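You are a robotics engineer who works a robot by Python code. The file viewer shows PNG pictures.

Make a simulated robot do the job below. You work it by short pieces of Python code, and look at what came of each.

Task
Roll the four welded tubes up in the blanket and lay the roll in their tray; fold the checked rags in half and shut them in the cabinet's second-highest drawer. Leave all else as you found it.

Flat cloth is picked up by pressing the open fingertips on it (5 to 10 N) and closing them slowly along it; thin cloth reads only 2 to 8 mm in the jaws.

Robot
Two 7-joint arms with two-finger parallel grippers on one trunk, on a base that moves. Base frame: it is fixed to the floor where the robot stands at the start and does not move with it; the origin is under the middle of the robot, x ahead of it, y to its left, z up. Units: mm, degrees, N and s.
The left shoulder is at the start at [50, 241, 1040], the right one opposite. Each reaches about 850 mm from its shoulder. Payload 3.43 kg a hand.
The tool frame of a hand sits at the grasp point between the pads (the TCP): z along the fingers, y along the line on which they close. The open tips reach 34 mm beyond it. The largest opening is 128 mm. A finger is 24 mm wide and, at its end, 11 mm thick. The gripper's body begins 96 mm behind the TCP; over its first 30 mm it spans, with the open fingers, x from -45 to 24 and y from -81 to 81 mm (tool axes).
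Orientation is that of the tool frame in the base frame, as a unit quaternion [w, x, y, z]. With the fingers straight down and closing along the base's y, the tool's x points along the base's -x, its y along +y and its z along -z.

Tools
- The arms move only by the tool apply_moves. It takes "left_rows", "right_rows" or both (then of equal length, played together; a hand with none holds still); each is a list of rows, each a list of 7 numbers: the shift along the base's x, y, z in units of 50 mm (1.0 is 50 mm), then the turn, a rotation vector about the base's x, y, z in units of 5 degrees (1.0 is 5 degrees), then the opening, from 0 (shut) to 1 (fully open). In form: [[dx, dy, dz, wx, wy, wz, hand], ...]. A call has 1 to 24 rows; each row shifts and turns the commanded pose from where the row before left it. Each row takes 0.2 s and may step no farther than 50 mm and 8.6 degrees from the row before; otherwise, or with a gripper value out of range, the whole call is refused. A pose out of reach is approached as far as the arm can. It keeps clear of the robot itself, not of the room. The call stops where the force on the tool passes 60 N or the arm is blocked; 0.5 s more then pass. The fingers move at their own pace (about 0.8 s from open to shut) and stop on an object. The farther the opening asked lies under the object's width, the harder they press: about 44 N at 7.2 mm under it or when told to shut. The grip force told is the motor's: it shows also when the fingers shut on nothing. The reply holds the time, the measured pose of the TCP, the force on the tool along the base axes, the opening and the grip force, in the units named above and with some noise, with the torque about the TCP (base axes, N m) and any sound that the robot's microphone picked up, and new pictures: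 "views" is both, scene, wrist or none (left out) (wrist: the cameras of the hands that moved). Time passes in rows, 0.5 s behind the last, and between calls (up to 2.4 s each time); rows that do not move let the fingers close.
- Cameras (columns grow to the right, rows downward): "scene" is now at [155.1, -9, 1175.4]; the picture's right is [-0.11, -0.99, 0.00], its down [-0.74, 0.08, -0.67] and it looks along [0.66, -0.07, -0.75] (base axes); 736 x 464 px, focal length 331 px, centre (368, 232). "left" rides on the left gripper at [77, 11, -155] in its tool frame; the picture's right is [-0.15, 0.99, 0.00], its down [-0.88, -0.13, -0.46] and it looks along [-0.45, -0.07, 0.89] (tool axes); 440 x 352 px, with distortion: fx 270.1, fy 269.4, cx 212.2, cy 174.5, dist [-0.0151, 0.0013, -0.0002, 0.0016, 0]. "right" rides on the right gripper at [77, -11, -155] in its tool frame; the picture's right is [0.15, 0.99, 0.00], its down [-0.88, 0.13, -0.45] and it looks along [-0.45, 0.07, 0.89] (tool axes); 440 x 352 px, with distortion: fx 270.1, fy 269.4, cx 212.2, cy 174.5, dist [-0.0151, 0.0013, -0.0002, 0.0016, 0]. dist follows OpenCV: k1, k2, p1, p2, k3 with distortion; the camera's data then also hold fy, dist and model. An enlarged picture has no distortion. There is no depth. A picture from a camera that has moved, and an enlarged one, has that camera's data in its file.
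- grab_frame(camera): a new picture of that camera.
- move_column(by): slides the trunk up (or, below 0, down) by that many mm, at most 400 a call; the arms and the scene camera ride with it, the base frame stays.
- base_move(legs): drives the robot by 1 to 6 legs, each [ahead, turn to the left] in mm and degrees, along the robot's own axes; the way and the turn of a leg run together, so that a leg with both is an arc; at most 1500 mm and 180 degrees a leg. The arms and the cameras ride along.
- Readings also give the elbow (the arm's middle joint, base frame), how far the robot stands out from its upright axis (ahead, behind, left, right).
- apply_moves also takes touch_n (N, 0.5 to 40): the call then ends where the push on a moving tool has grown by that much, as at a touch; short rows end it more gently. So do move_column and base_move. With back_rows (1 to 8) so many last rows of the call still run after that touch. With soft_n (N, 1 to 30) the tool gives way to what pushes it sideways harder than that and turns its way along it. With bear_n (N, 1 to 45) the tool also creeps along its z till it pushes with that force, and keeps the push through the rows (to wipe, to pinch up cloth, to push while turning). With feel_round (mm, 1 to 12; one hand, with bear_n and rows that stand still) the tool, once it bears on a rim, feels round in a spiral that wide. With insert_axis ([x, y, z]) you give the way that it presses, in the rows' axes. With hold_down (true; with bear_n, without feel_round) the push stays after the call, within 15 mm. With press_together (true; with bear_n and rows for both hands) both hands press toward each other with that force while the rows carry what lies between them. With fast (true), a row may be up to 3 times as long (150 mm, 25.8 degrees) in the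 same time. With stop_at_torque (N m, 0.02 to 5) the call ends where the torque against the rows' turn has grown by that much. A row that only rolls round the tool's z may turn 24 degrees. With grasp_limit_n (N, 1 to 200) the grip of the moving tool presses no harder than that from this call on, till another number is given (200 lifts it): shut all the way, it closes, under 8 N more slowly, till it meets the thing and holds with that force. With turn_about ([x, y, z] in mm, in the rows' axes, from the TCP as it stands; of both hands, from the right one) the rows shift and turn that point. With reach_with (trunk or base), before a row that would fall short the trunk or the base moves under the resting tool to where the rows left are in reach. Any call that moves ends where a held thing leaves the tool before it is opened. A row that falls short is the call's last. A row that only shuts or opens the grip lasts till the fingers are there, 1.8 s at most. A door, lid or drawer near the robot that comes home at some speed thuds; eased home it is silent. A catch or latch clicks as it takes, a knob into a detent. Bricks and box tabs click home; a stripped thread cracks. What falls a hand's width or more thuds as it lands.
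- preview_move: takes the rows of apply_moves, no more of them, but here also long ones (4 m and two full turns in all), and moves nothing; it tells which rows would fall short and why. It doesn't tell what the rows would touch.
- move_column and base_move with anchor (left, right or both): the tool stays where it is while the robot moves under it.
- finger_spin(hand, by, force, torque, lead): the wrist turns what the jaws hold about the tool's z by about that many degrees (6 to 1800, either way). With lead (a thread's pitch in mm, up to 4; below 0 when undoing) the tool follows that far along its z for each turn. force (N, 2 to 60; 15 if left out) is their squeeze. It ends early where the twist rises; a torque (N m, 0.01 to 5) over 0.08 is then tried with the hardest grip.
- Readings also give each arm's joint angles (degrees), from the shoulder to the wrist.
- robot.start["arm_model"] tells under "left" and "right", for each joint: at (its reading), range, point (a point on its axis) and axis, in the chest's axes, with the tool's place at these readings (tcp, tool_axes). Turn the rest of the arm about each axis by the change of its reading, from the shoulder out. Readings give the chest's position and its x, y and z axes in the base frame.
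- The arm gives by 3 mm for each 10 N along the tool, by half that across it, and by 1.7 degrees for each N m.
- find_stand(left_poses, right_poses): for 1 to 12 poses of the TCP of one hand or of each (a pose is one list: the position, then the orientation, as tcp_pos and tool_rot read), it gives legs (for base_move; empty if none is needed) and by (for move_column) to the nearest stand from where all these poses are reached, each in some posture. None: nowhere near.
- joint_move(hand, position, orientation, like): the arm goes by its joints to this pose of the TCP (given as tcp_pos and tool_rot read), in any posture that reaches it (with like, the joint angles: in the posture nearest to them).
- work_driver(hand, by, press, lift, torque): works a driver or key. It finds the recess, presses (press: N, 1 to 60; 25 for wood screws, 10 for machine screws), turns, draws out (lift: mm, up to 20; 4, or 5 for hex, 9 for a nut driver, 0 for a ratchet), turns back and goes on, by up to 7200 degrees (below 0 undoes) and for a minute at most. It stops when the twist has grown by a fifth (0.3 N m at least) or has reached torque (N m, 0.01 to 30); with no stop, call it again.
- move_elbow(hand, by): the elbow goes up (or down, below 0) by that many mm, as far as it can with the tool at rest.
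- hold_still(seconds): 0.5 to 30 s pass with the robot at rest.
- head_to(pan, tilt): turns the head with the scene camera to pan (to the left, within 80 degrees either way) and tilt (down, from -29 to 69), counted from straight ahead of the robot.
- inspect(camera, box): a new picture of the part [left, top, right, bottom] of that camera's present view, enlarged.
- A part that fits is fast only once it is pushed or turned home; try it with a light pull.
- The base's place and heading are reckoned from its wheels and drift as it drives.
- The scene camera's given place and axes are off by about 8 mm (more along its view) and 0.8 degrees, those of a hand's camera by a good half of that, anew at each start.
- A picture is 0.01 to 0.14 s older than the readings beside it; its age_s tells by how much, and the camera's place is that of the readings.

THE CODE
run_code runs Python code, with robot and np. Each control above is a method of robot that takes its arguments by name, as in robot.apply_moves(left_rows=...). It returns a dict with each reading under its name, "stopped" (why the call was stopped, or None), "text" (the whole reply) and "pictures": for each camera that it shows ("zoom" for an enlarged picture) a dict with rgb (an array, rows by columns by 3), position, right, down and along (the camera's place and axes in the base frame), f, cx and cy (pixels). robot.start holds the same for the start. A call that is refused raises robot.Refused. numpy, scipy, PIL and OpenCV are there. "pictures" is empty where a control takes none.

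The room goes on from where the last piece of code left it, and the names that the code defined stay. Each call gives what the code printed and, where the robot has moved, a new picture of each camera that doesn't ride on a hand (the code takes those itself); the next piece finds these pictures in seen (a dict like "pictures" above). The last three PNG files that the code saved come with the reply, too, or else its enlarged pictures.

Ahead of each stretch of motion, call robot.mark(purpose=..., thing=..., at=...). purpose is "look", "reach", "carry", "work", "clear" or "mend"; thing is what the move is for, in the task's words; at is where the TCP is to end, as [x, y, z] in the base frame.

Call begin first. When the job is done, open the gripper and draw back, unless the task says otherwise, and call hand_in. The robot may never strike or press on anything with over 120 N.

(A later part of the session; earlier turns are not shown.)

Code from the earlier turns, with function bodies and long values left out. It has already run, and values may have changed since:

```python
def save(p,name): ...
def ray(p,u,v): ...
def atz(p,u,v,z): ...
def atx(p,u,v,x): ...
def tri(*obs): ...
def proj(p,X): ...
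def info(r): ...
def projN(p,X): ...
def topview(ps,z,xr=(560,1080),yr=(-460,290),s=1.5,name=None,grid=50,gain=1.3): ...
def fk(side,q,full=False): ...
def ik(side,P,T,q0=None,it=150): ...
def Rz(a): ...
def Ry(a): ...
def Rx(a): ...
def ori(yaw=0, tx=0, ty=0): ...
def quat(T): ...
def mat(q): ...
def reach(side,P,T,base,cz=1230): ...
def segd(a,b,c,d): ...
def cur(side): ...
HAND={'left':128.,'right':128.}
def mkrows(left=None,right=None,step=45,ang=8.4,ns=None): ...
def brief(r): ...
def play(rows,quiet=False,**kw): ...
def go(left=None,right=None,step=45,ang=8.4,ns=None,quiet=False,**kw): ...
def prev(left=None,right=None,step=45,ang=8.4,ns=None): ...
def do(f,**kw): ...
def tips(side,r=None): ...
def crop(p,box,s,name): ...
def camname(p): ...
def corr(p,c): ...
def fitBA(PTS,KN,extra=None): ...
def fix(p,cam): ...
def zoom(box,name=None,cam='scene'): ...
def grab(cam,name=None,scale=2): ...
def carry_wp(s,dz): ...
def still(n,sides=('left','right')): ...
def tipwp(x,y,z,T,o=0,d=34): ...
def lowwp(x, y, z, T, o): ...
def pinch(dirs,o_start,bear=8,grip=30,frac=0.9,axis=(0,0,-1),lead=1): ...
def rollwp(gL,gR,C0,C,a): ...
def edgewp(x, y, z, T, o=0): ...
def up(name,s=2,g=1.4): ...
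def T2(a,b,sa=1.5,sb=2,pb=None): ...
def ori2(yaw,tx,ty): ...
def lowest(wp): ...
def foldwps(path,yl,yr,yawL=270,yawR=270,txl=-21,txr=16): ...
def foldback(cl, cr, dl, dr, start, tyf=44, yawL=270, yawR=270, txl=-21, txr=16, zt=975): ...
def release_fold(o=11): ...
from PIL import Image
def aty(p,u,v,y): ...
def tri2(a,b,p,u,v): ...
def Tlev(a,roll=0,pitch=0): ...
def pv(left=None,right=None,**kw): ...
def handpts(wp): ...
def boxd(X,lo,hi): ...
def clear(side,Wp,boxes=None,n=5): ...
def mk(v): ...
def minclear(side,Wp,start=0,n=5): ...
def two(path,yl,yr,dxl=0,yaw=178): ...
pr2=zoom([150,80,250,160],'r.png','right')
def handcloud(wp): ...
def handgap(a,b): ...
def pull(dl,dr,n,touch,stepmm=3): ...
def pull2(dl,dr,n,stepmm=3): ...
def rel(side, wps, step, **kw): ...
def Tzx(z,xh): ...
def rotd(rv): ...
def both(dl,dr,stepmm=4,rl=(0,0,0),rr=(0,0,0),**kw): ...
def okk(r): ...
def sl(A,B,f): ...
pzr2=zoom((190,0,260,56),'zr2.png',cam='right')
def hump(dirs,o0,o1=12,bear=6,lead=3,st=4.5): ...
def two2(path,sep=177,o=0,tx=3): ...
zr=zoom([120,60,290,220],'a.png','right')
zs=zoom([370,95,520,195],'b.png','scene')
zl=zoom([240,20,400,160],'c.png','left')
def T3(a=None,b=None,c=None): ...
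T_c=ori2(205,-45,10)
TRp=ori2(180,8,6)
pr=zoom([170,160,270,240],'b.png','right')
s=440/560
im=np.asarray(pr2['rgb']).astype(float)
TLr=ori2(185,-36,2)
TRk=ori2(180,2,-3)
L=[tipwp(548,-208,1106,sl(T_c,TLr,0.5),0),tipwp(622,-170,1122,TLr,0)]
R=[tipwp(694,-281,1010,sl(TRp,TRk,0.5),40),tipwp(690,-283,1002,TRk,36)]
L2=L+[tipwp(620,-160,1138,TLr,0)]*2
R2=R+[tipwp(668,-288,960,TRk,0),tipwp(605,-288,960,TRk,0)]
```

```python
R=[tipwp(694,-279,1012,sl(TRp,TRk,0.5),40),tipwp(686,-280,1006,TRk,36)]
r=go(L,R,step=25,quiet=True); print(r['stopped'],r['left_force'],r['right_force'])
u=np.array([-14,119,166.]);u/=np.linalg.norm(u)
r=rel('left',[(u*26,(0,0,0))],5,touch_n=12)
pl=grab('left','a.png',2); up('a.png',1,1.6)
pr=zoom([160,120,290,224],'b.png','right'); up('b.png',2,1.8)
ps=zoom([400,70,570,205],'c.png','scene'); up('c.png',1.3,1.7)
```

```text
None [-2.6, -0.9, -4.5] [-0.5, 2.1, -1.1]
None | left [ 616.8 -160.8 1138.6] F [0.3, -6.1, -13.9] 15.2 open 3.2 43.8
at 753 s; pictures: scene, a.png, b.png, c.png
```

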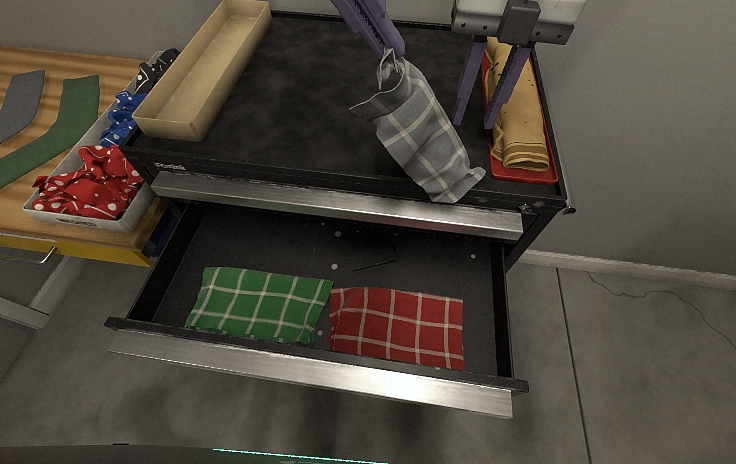

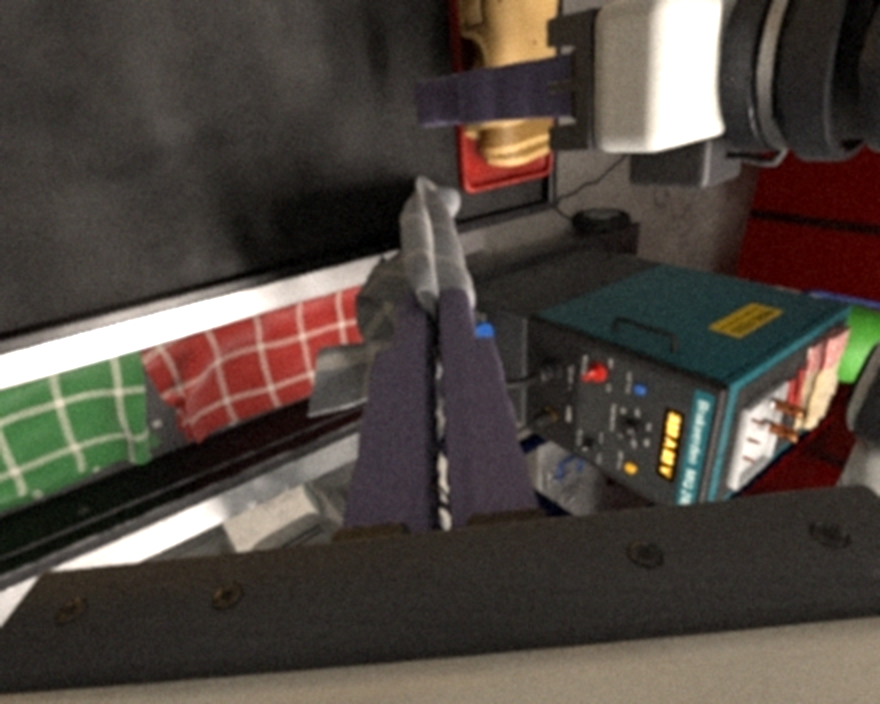

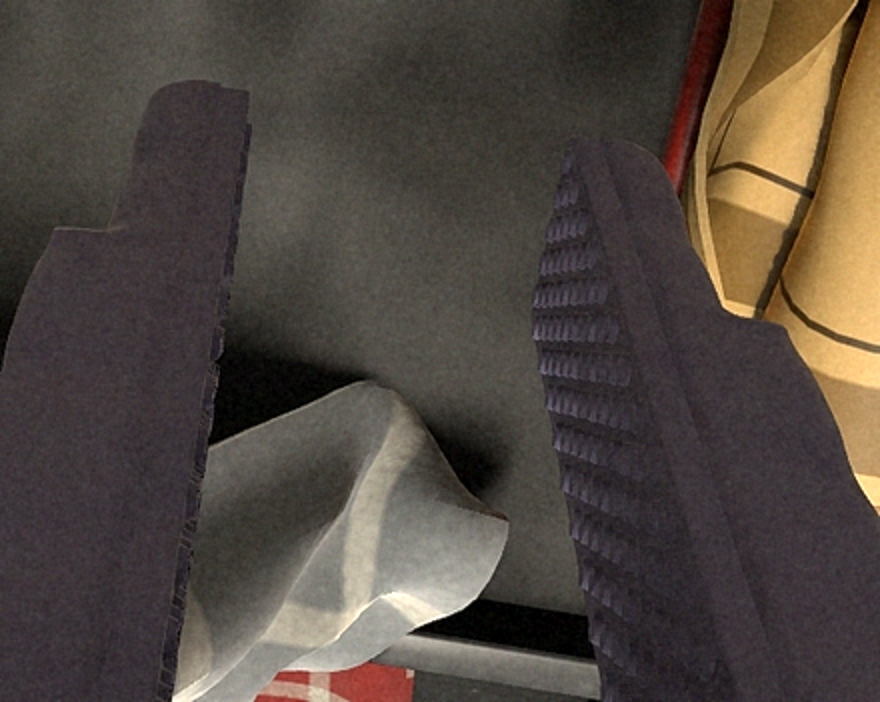

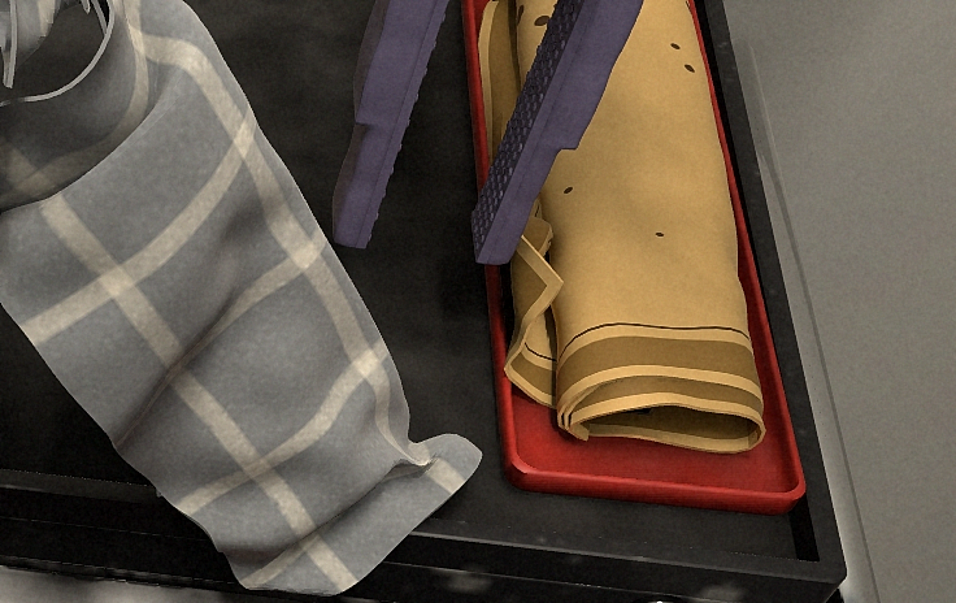

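```python
def T2(b,c):
    X,e=tri((pr,b[0]/2,b[1]/2),(ps,c[0]/1.3,c[1]/1.3)); return np.round(X,1),e
print('S by z',np.round(atz(pr,372/2,383/2,959),1),np.round(atz(pr,388/2,400/2,959),1),np.round(atz(ps,425/1.3,460/1.3,959),1))
print('cross',T2((352,622),(310,540)))
print('edge stripe',T2((435,612),(345,585)))
print('N1?',T2((505,520),(480,455)),T2((490,570),(455,488)))
print('S',T2((388,400),(425,460)))
pr3=zoom([190,155,250,203],'a.png','right'); up('a.png',2.4,2.2)
ps3=zoom([455,155,505,190],'b.png','scene'); up('b.png',1.4,2.2)
pl3=zoom([185,70,245,118],'c.png','left'); up('c.png',2.2,2.2)
```

```text
S by z [ 634.9 -284.1  959. ] [ 632.4 -286.9  959. ] [ 629.6 -292.5  959. ]
cross (array([ 591.3, -271. ,  957.5]), [16.9, 16.9])
edge stripe (array([ 585.7, -285.7,  943.7]), [16.9, 16.9])
N1? (array([ 622.2, -306.7,  971.6]), [0.0, 0.0]) (array([ 610.8, -303. ,  967.5]), [3.8, 3.8])
S (array([ 630.8, -289.9,  957.7]), [2.9, 2.9])
at 753 s; pictures: a.png, b.png, c.png
```

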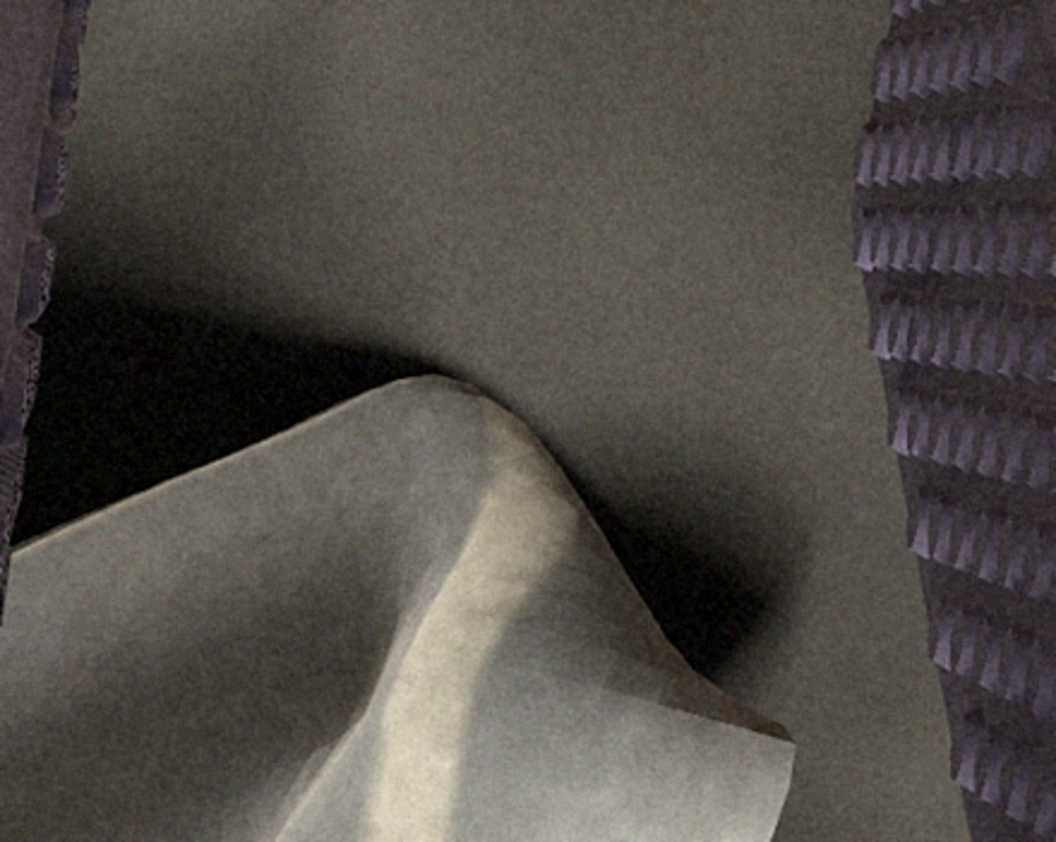

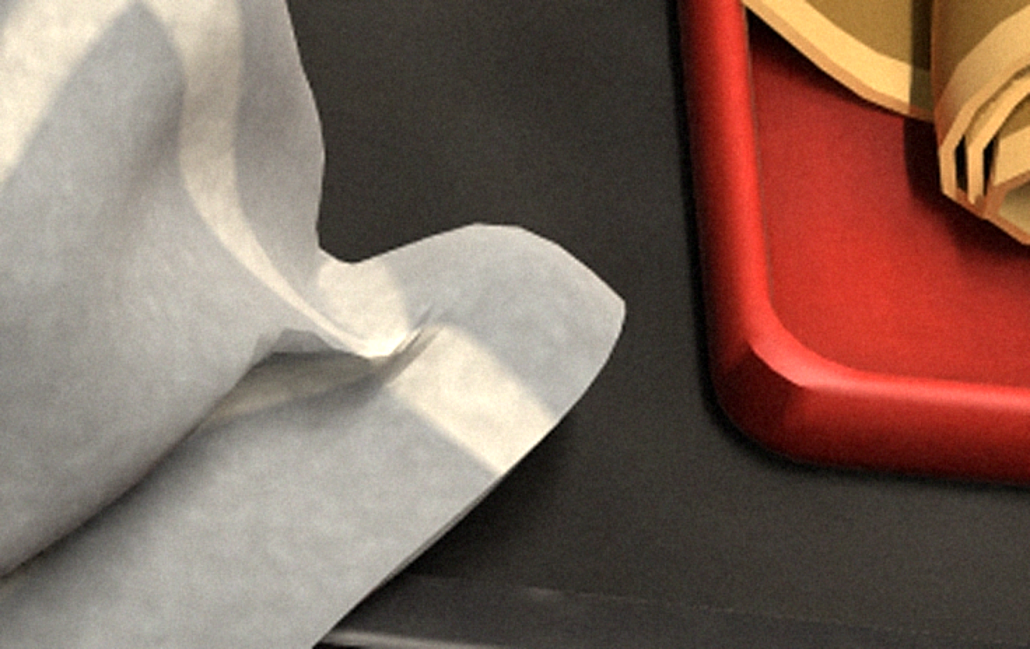

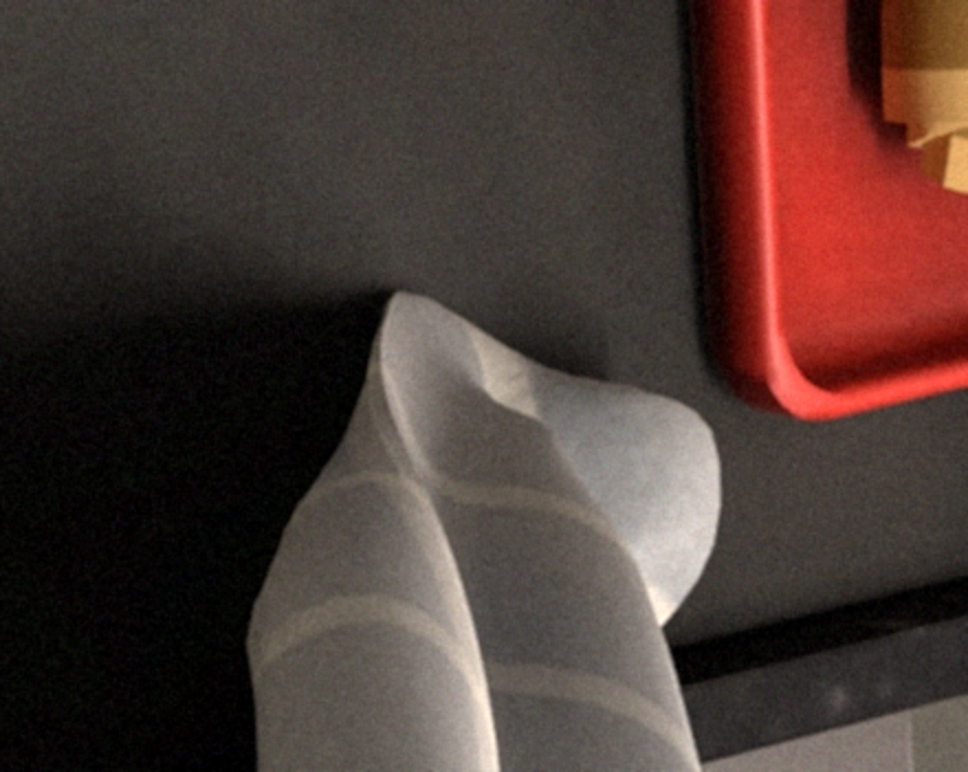

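```python
print(tri((pr3,440/2.4,378/2.4),(pl3,402/2.2,293/2.2)), atz(pl3,402/2.2,293/2.2,959))
r=go(None,[tipwp(668,-284,985,TRk,8),tipwp(656,-285,966,TRk,0)],step=15,quiet=True)
r=rel('right',[((0,0,-12),(0,0,0))],2,touch_n=6)
P,T,o=cur('right'); print(P,T[:,2], r['left_force'])
pl3=zoom([175,50,265,122],'c.png','left'); up('c.png',2.2,2.2)
ps3=zoom([440,130,520,190],'b.png','scene'); up('b.png',1.4,2.2)
```

```text
(array([ 635.488, -284.287,  960.06 ]), [0.4, 0.4]) [ 634.966 -285.319  959.   ]
stopped in row 6 (right hand): the force on the tool changed by as much as was asked; the commanded pose now lies on the row's line, as far along as the tool got | right [ 655.5 -282.6  961. ] F [-0.3, 1.1, 0.6] 1.3 open 0.0 34.2
[ 657.4 -283.7  994.9] [-0.056  0.032 -0.998] [0.0, -3.4, -8.4]
at 758 s; pictures: scene, c.png, b.png
```

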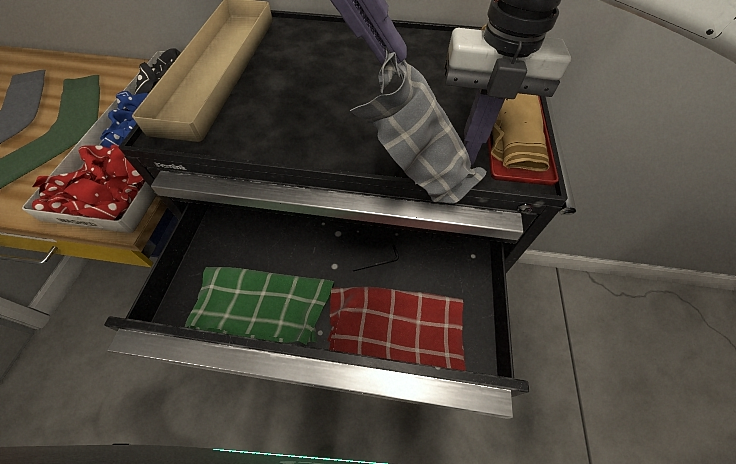

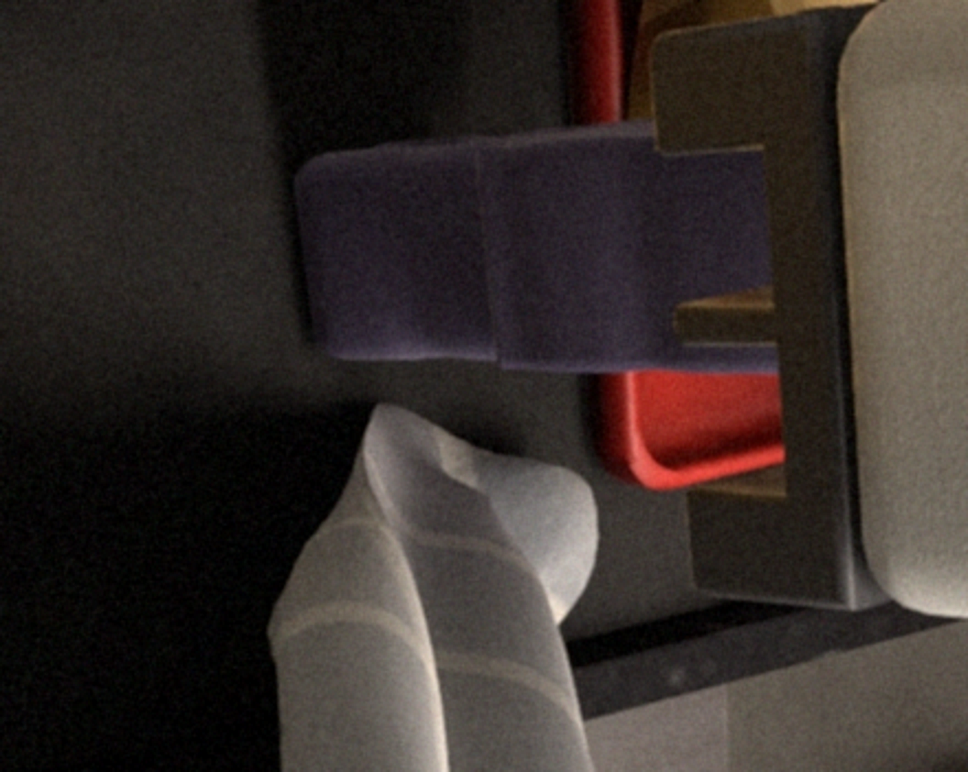

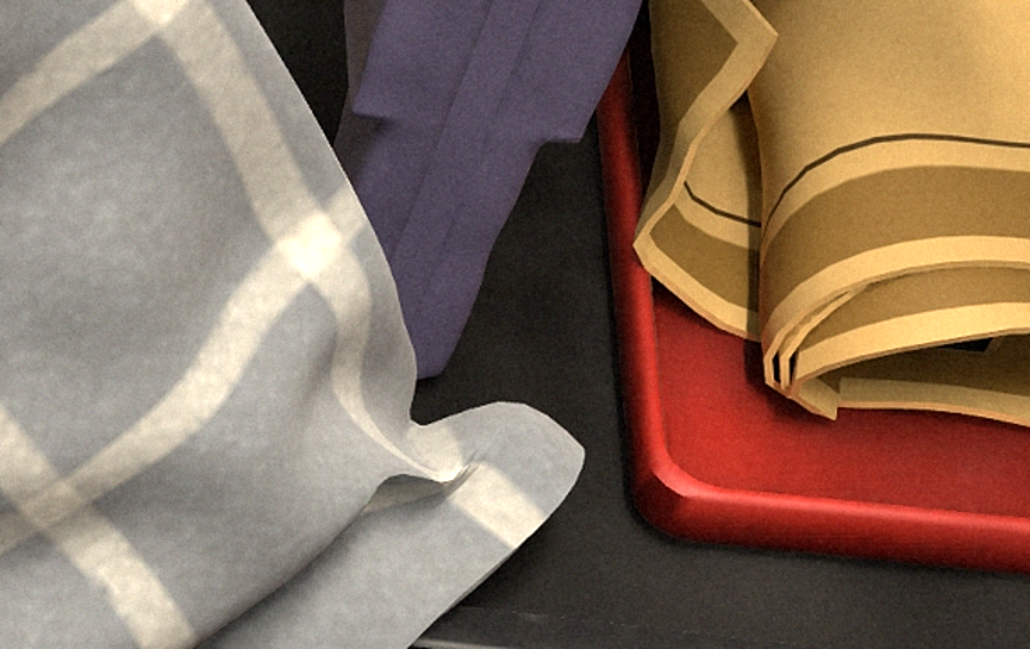

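```python
u=np.array([-14,123,180.]);u/=np.linalg.norm(u)
r=rel('left',[(u*16,(0,0,0))],4,touch_n=24)
r=rel('right',[((-7,-1.5,-0.3),(0,0,0)),((-14,0,0),(0,0,0))],3.5)
print('L',r['left_force'],'R moment',r['right_moment'])
pl3=zoom([175,50,265,122],'c.png','left'); up('c.png',2.2,2.2)
ps3=zoom([440,135,520,195],'b.png','scene'); up('b.png',1.4,2.2)
```

```text
None | left [ 615.5 -157.  1141.9] F [1.1, -13.0, -19.8] 23.7 open 3.2 44.0
None | right [ 640.6 -283.2  960.8] F [13.6, 4.7, 0.6] 14.4 open 0.0 34.3
L [-1.4, -10.2, -14.8] R moment [0.12, -0.15, -0.13]
at 761 s; pictures: scene, c.png, b.png
```

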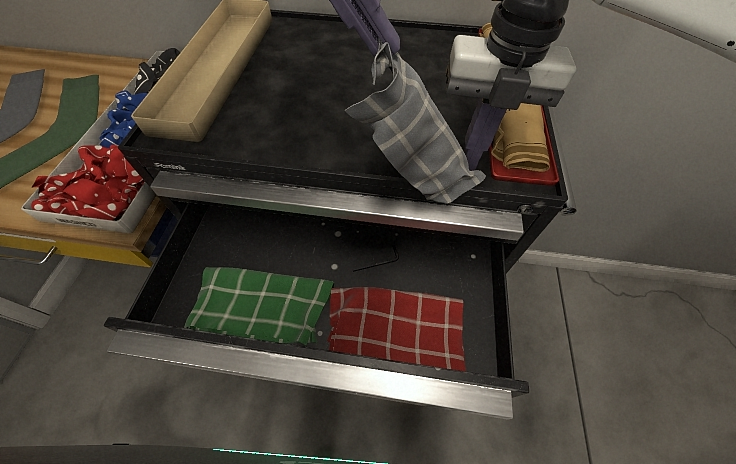

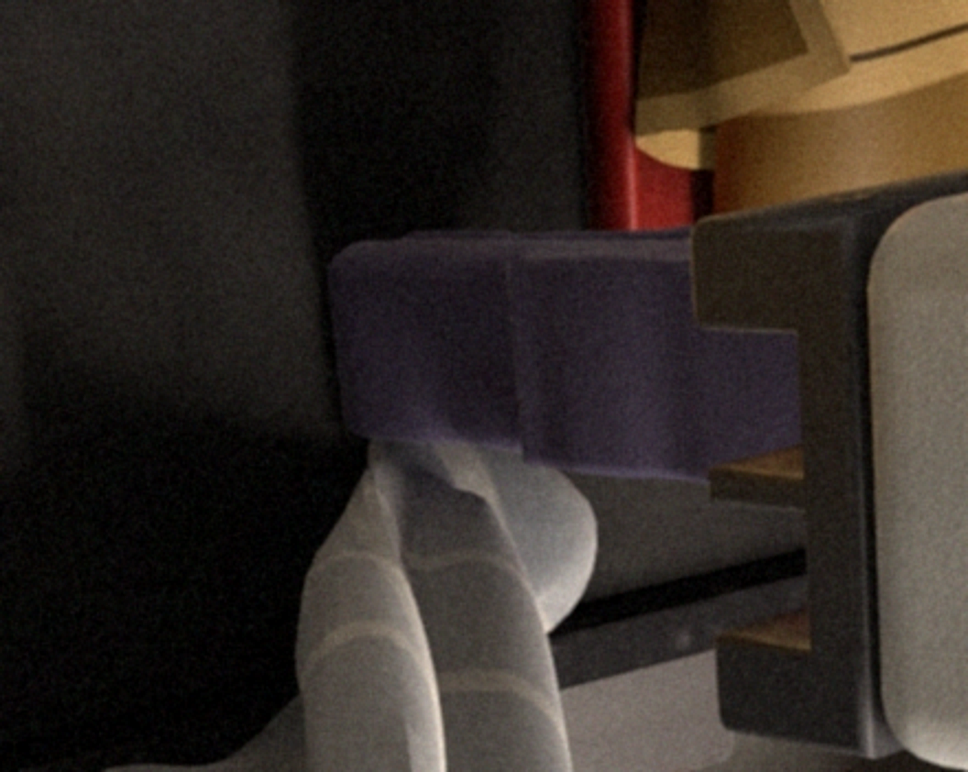

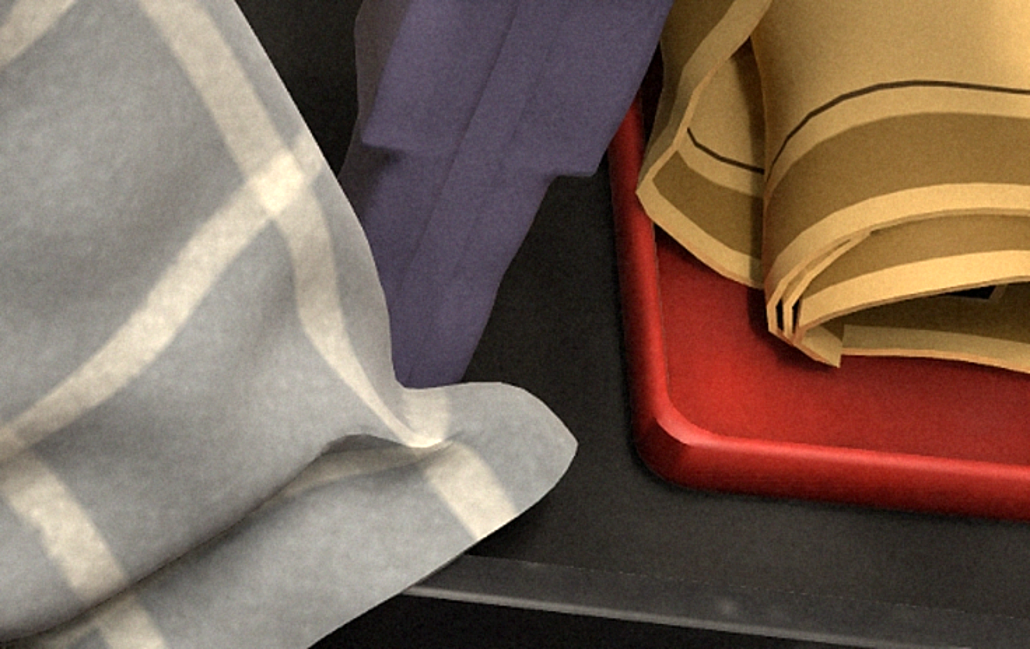

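```python
r=rel('left',[(u*12,(0,0,0))],4)
r=rel('right',[((-14,0,0),(0,0,0))],3.5)
print('L',r['left_force'],'R moment',r['right_moment'],cur('right')[1][:,2])
pl3=zoom([175,50,265,122],'c.png','left'); up('c.png',2.2,2.2)
ps3=zoom([440,135,520,195],'b.png','scene'); up('b.png',1.4,2.2)
pr3=zoom([160,100,290,204],'a.png','right'); up('a.png',2,2.2)
```

```text
None | left [ 615.2 -150.5 1150. ] F [-1.4, -14.0, -21.3] 25.5 open 3.1 44.2
None | right [ 631.1 -283.2  961.8] F [21.0, 6.1, 1.4] 21.9 open 0.0 34.3
L [-2.6, -13.2, -20.0] R moment [0.35, -0.41, -0.02] [-0.026  0.046 -0.999]
at 764 s; pictures: scene, c.png, b.png, a.png
```

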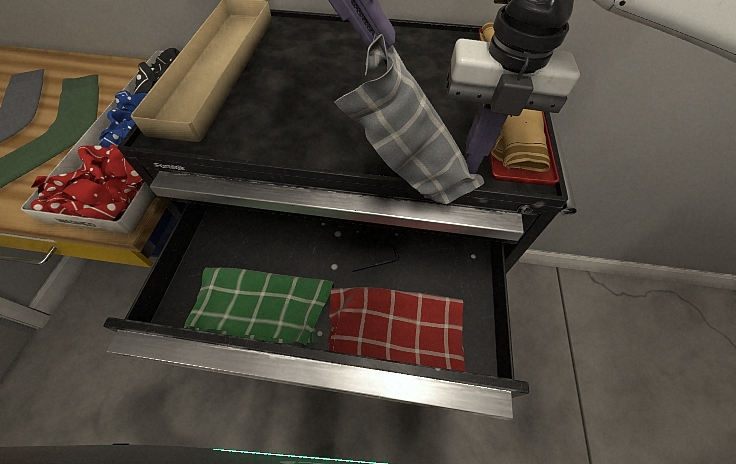

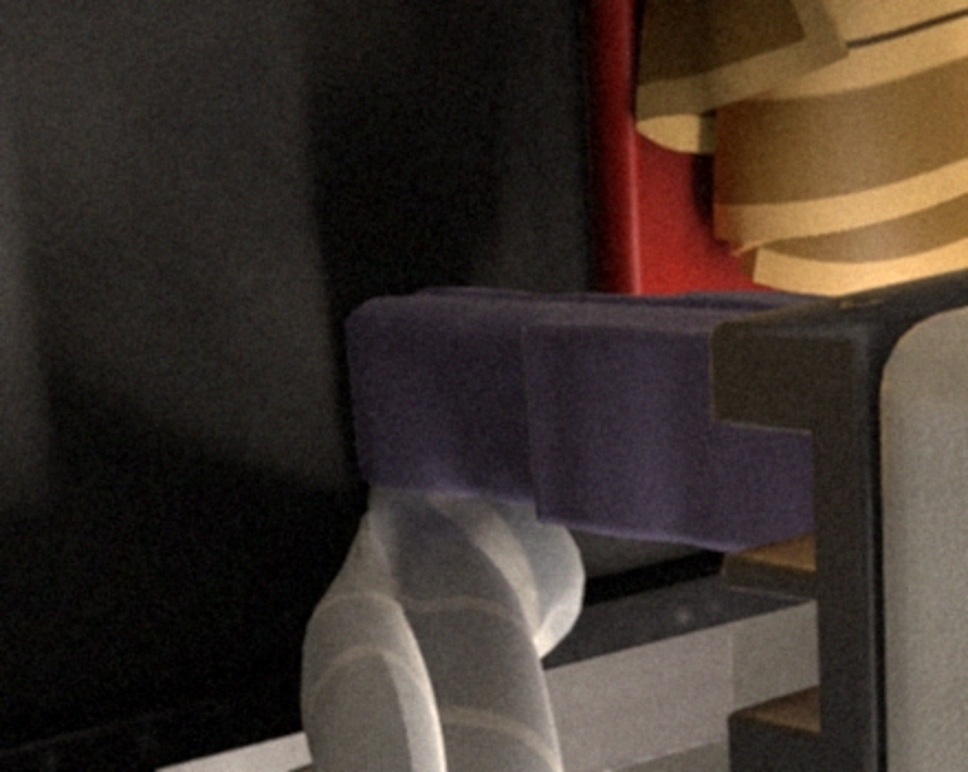

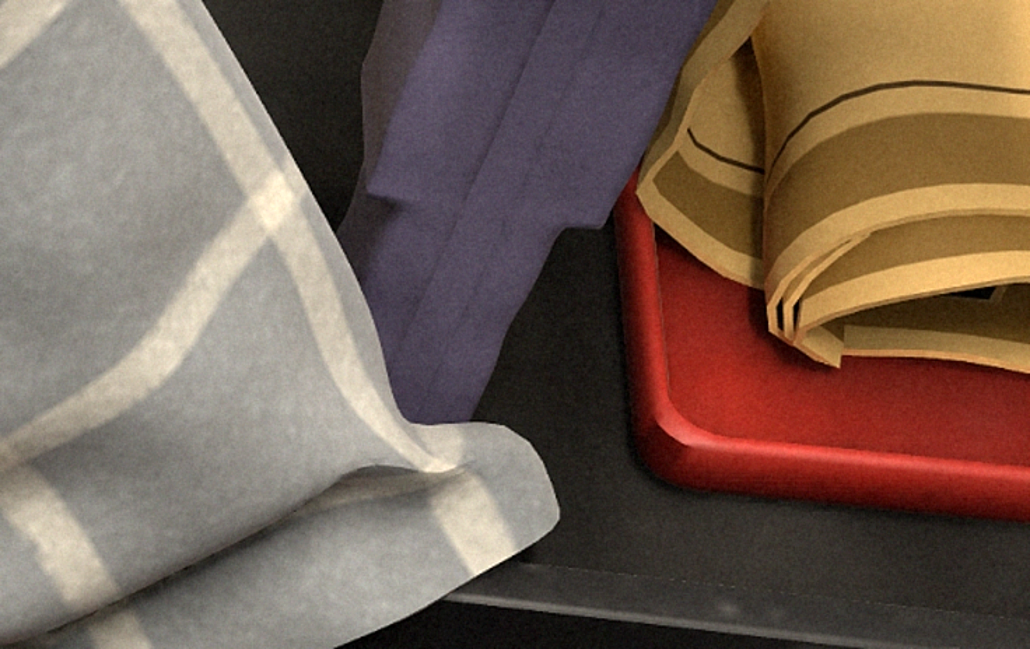

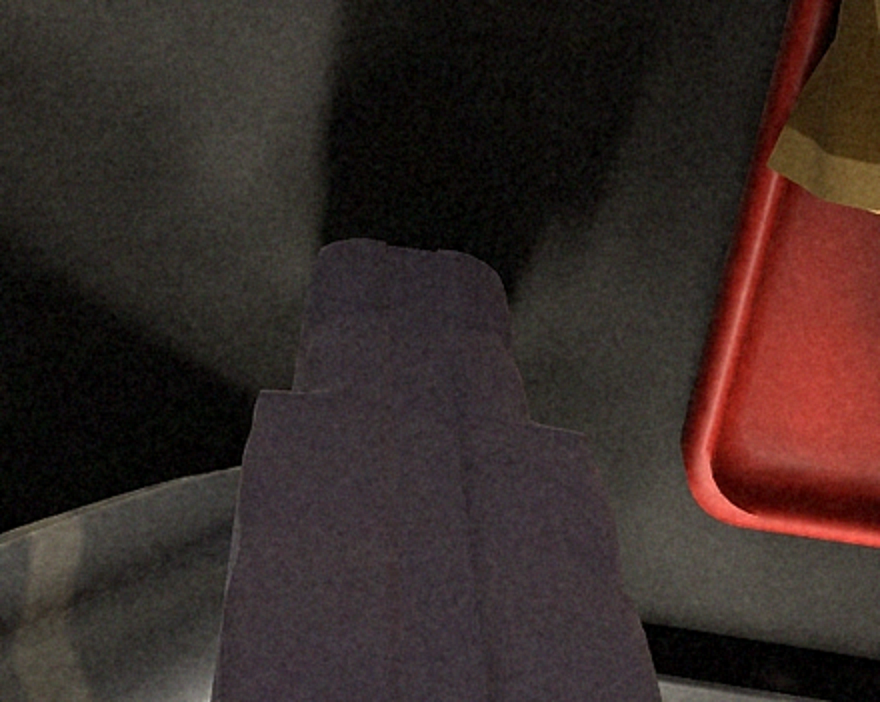

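```python
r=rel('right',[((-16,0.5,-0.7),(0,0,0))],3.2)
print('L',r['left_force'],'R moment',r['right_moment'],cur('right')[1][:,2])
pl3=zoom([175,50,265,122],'c.png','left'); up('c.png',2.2,2.2)
ps3=zoom([440,140,520,200],'b.png','scene'); up('b.png',1.4,2.2)
ps4=zoom([330,10,430,110],'a.png','scene'); up('a.png',1.4,1.8)
```

```text
None | right [ 625. -285.  964.] F [37.2, 3.6, 3.9] 37.6 open 0.0 34.1
L [-3.8, -13.3, -19.7] R moment [0.22, -1.3, -0.17] [ 0.006  0.042 -0.999]
at 766 s; pictures: scene, c.png, b.png, a.png
```

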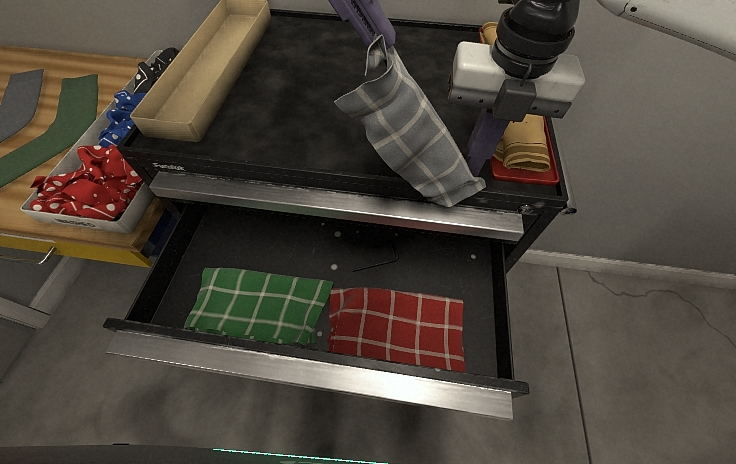

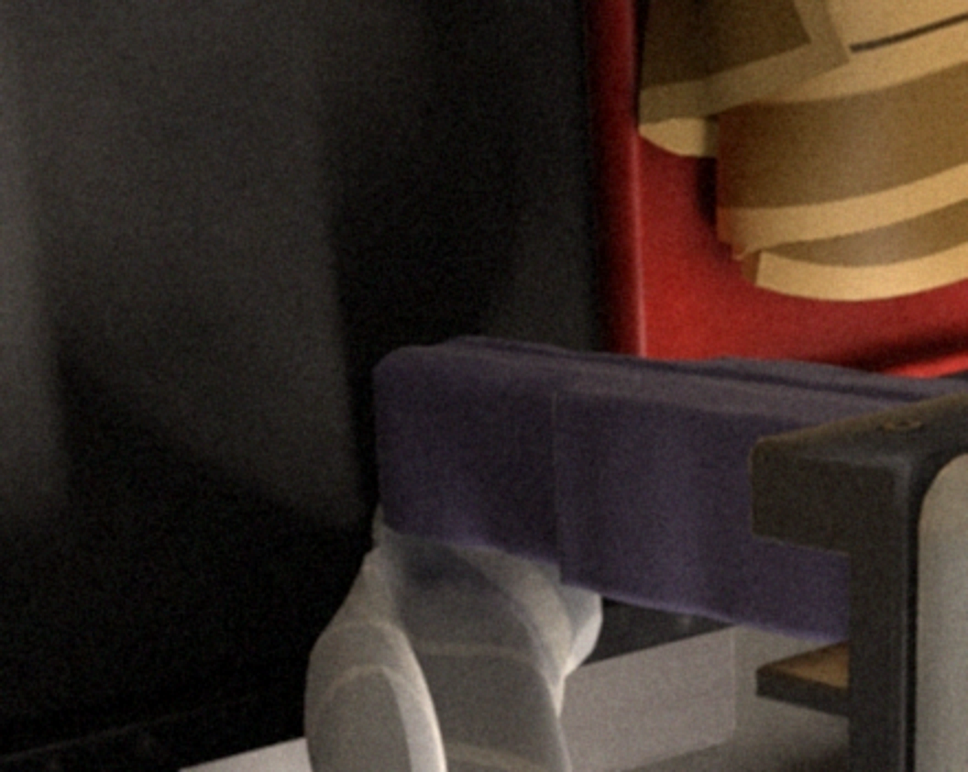

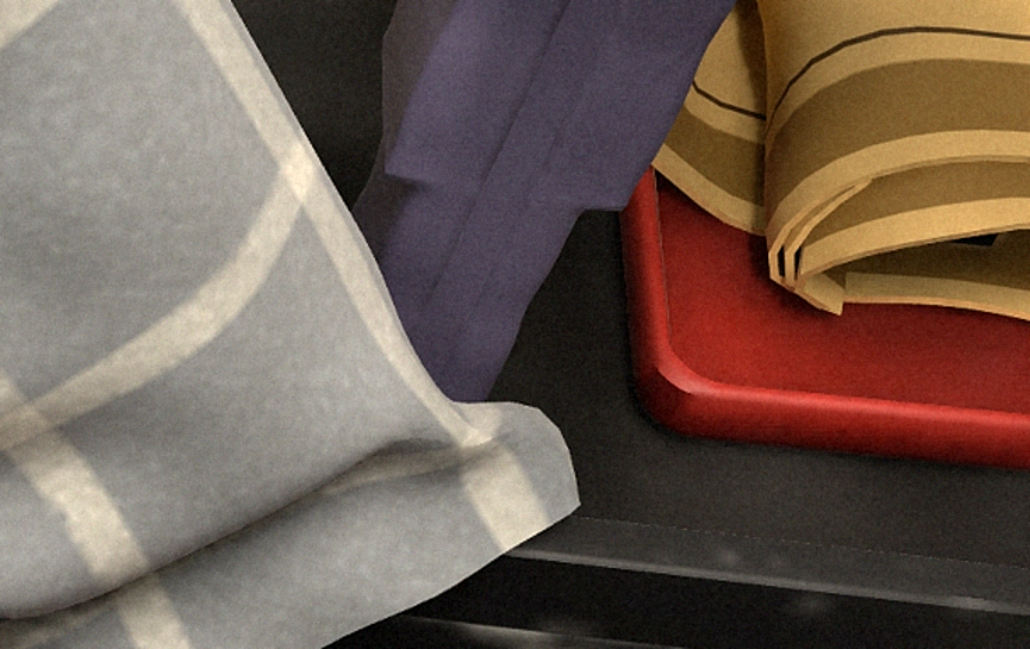

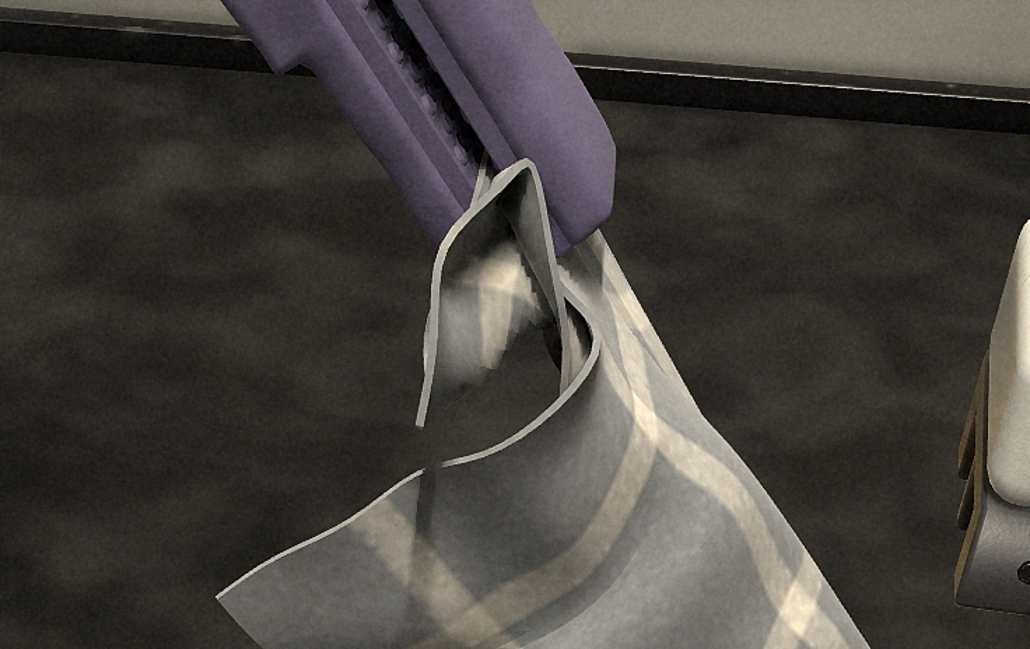

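```python
r=rel('right',[((-3,1.5,-4),(0,0,0)),((-9,0.5,-1),(0,0,0))],3)
print('L',r['left_force'],'R moment',r['right_moment'],cur('right')[1][:,2])
pl3=zoom([175,60,265,132],'c.png','left'); up('c.png',2.2,2.4)
ps3=zoom([440,140,520,200],'b.png','scene'); up('b.png',1.4,2.2)
```

```text
None | right [ 617.5 -282.9  963.8] F [41.8, 2.9, 9.9] 43.1 open 0.0 34.5
L [-4.3, -12.3, -18.7] R moment [0.07, -1.66, -0.09] [ 0.02   0.044 -0.999]
at 767 s; pictures: scene, c.png, b.png
```

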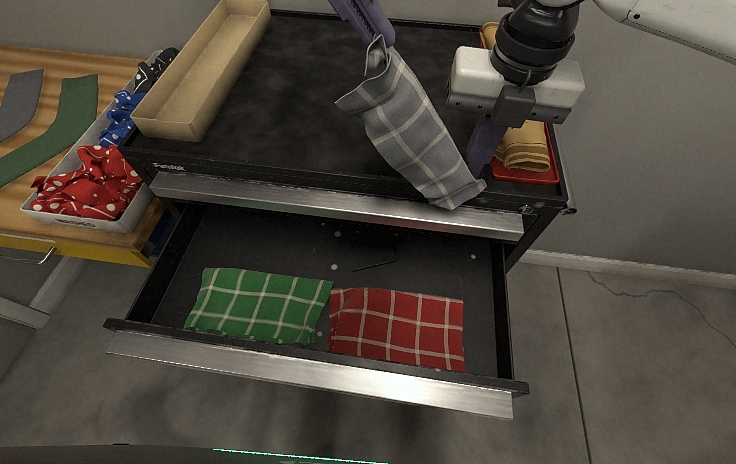

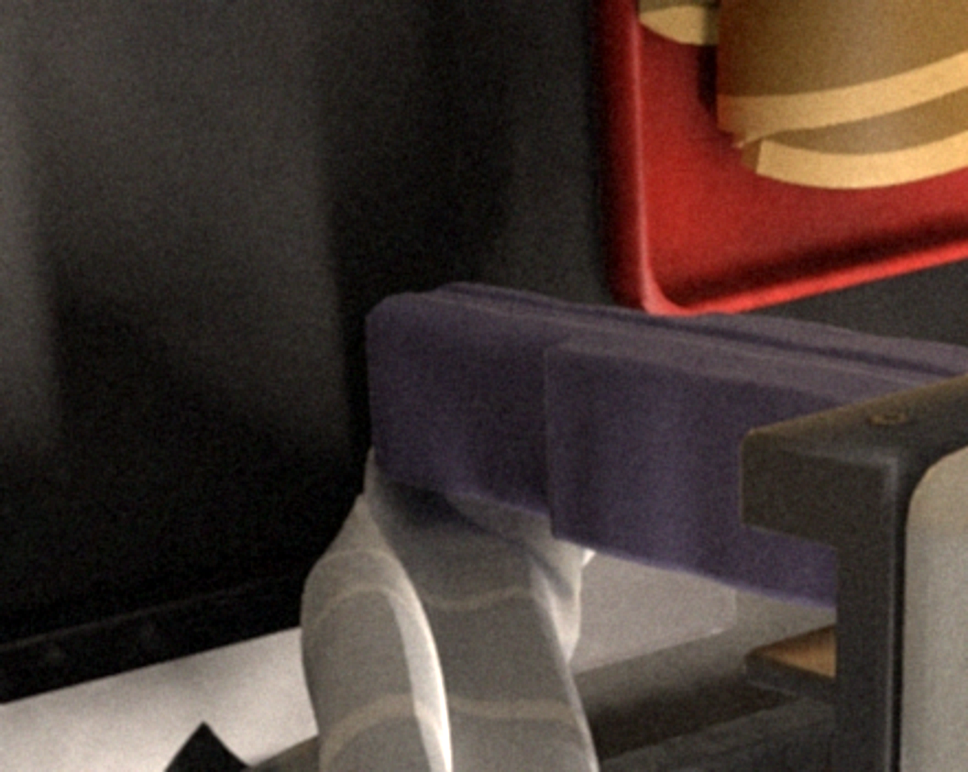

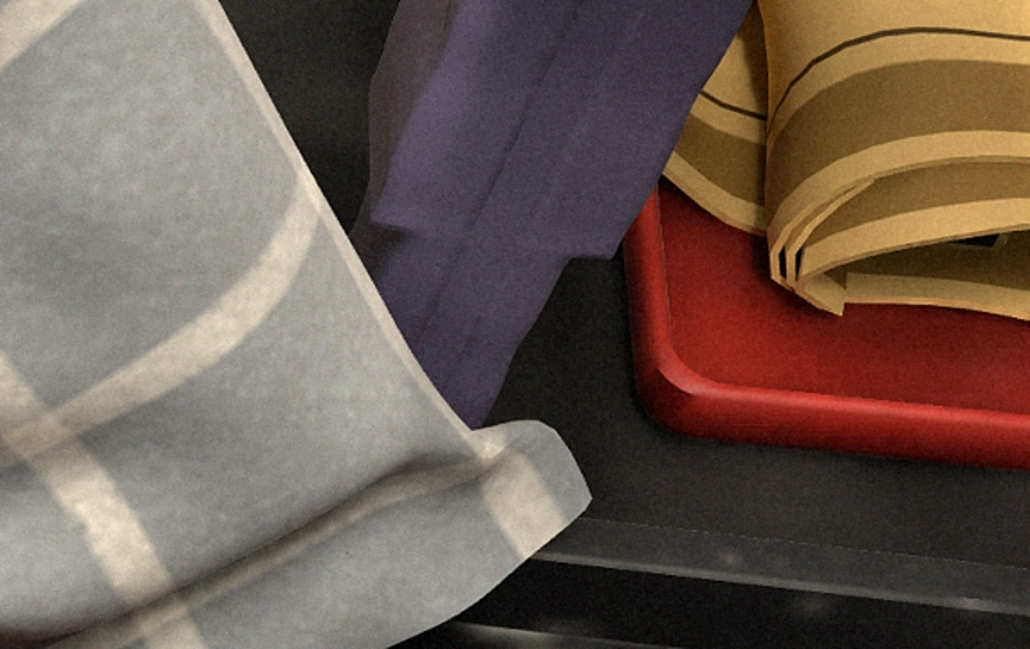

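```python
r=rel('right',[((-12,0,-2),(0,0,0))],3)
print('L',r['left_force'],'R moment',r['right_moment'],cur('right')[1][:,2])
pl3=zoom([180,70,250,126],'c.png','left'); up('c.png',2.2,2.6)
ps3=zoom([440,140,520,200],'b.png','scene'); up('b.png',1.4,2.2)
```

```text
None | right [ 614.8 -282.5  964.4] F [56.6, 4.7, 14.2] 58.5 open 0.0 34.0
L [-4.6, -11.9, -18.0] R moment [-0.22, -2.07, -0.33] [ 0.045  0.049 -0.998]
at 769 s; pictures: scene, c.png, b.png
```

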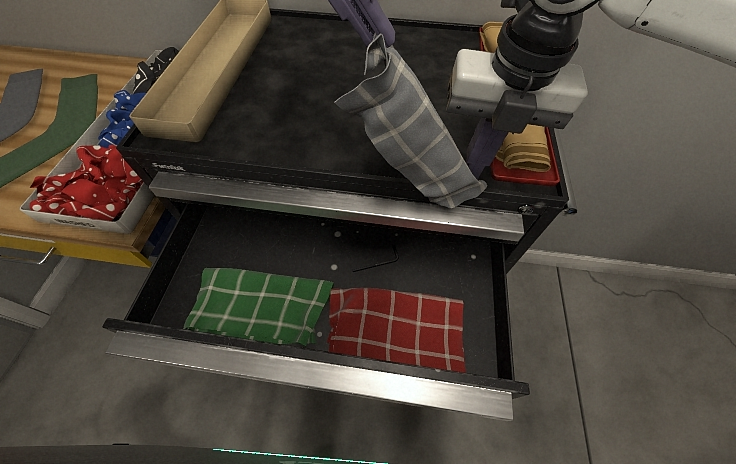

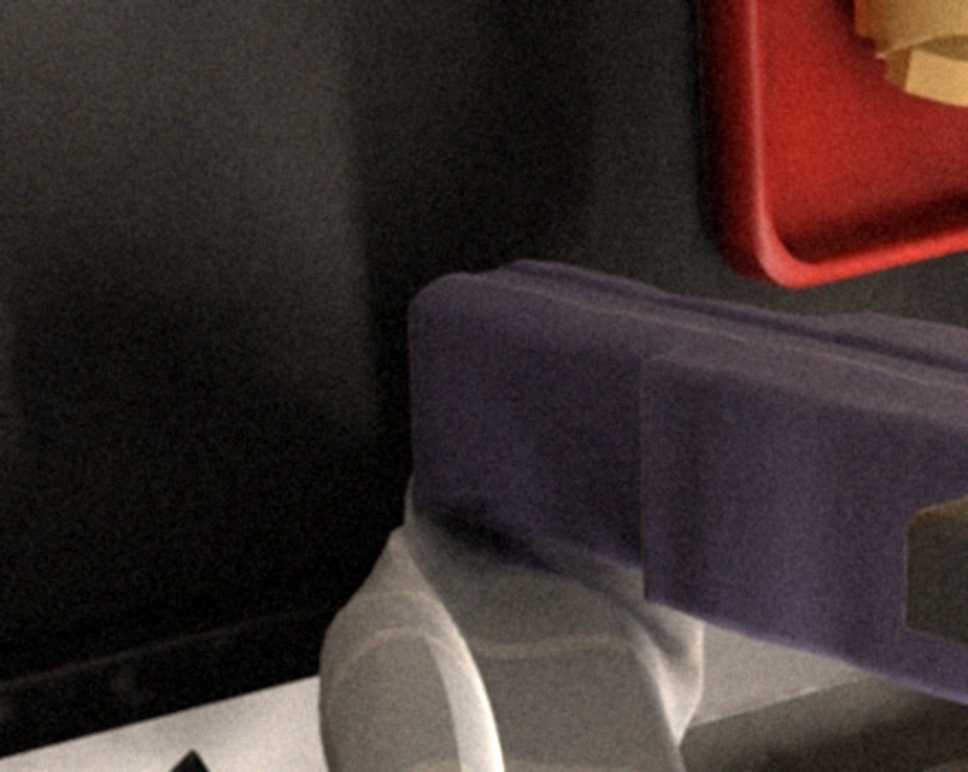

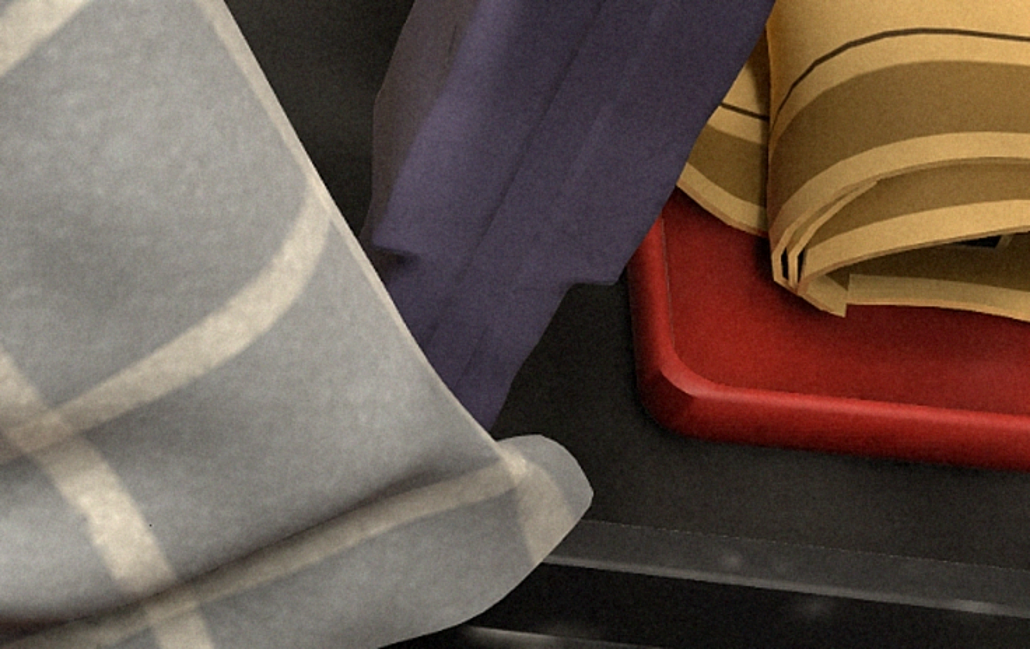

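```python
PL,TL,_=cur('left'); PR,TR,_=cur('right')
print(handgap((PL+[130,-28,-38],TL,0),cur('right')))
def duo(dl,dr,stepmm=10,**kw):
    dl=np.array(dl,float);dr=np.array(dr,float); n=max(1,int(np.ceil(max(np.linalg.norm(dl),np.linalg.norm(dr))/stepmm)))
    rows={'left':[[*(float(x) for x in dl/n/50),0,0,0,HAND['left']/128]]*n,'right':[[*(float(x) for x in dr/n/50),0,0,0,HAND['right']/128]]*n}
    t=robot.preview_move(left_rows=rows['left'],right_rows=rows['right'])['text']
    if 'every row is in reach' not in t: print('PREVIEW',t); return
    r=play(rows,True,**kw); print(r['stopped'])
    for s in ('left','right'):
        P,T,o=cur(s); print(' ',s,np.round(P+34*T[:,2],1),'F',r[s+'_force'],round(float(np.linalg.norm(r[s+'_force'])),1),'open',o,'z',T[:,2].round(3))
    return r
r=duo((68,-10,-10),(8,0,0),12)
pl3=grab('left','c.png',2); up('c.png',1,2.2)
ps3=zoom([440,140,520,200],'b.png','scene'); up('b.png',1.4,2.2)
```

```text
68
None
  left [ 679.6 -160.5 1140.1] F [-11.1, -9.9, -16.6] 22.3 open 3.1 z [-0.029 -0.587 -0.809]
  right [ 615.1 -282.5  964.3] F [44.8, 5.1, 14.6] 47.4 open 0.0 z [ 0.029  0.048 -0.998]
at 771 s; pictures: scene, c.png, b.png
```

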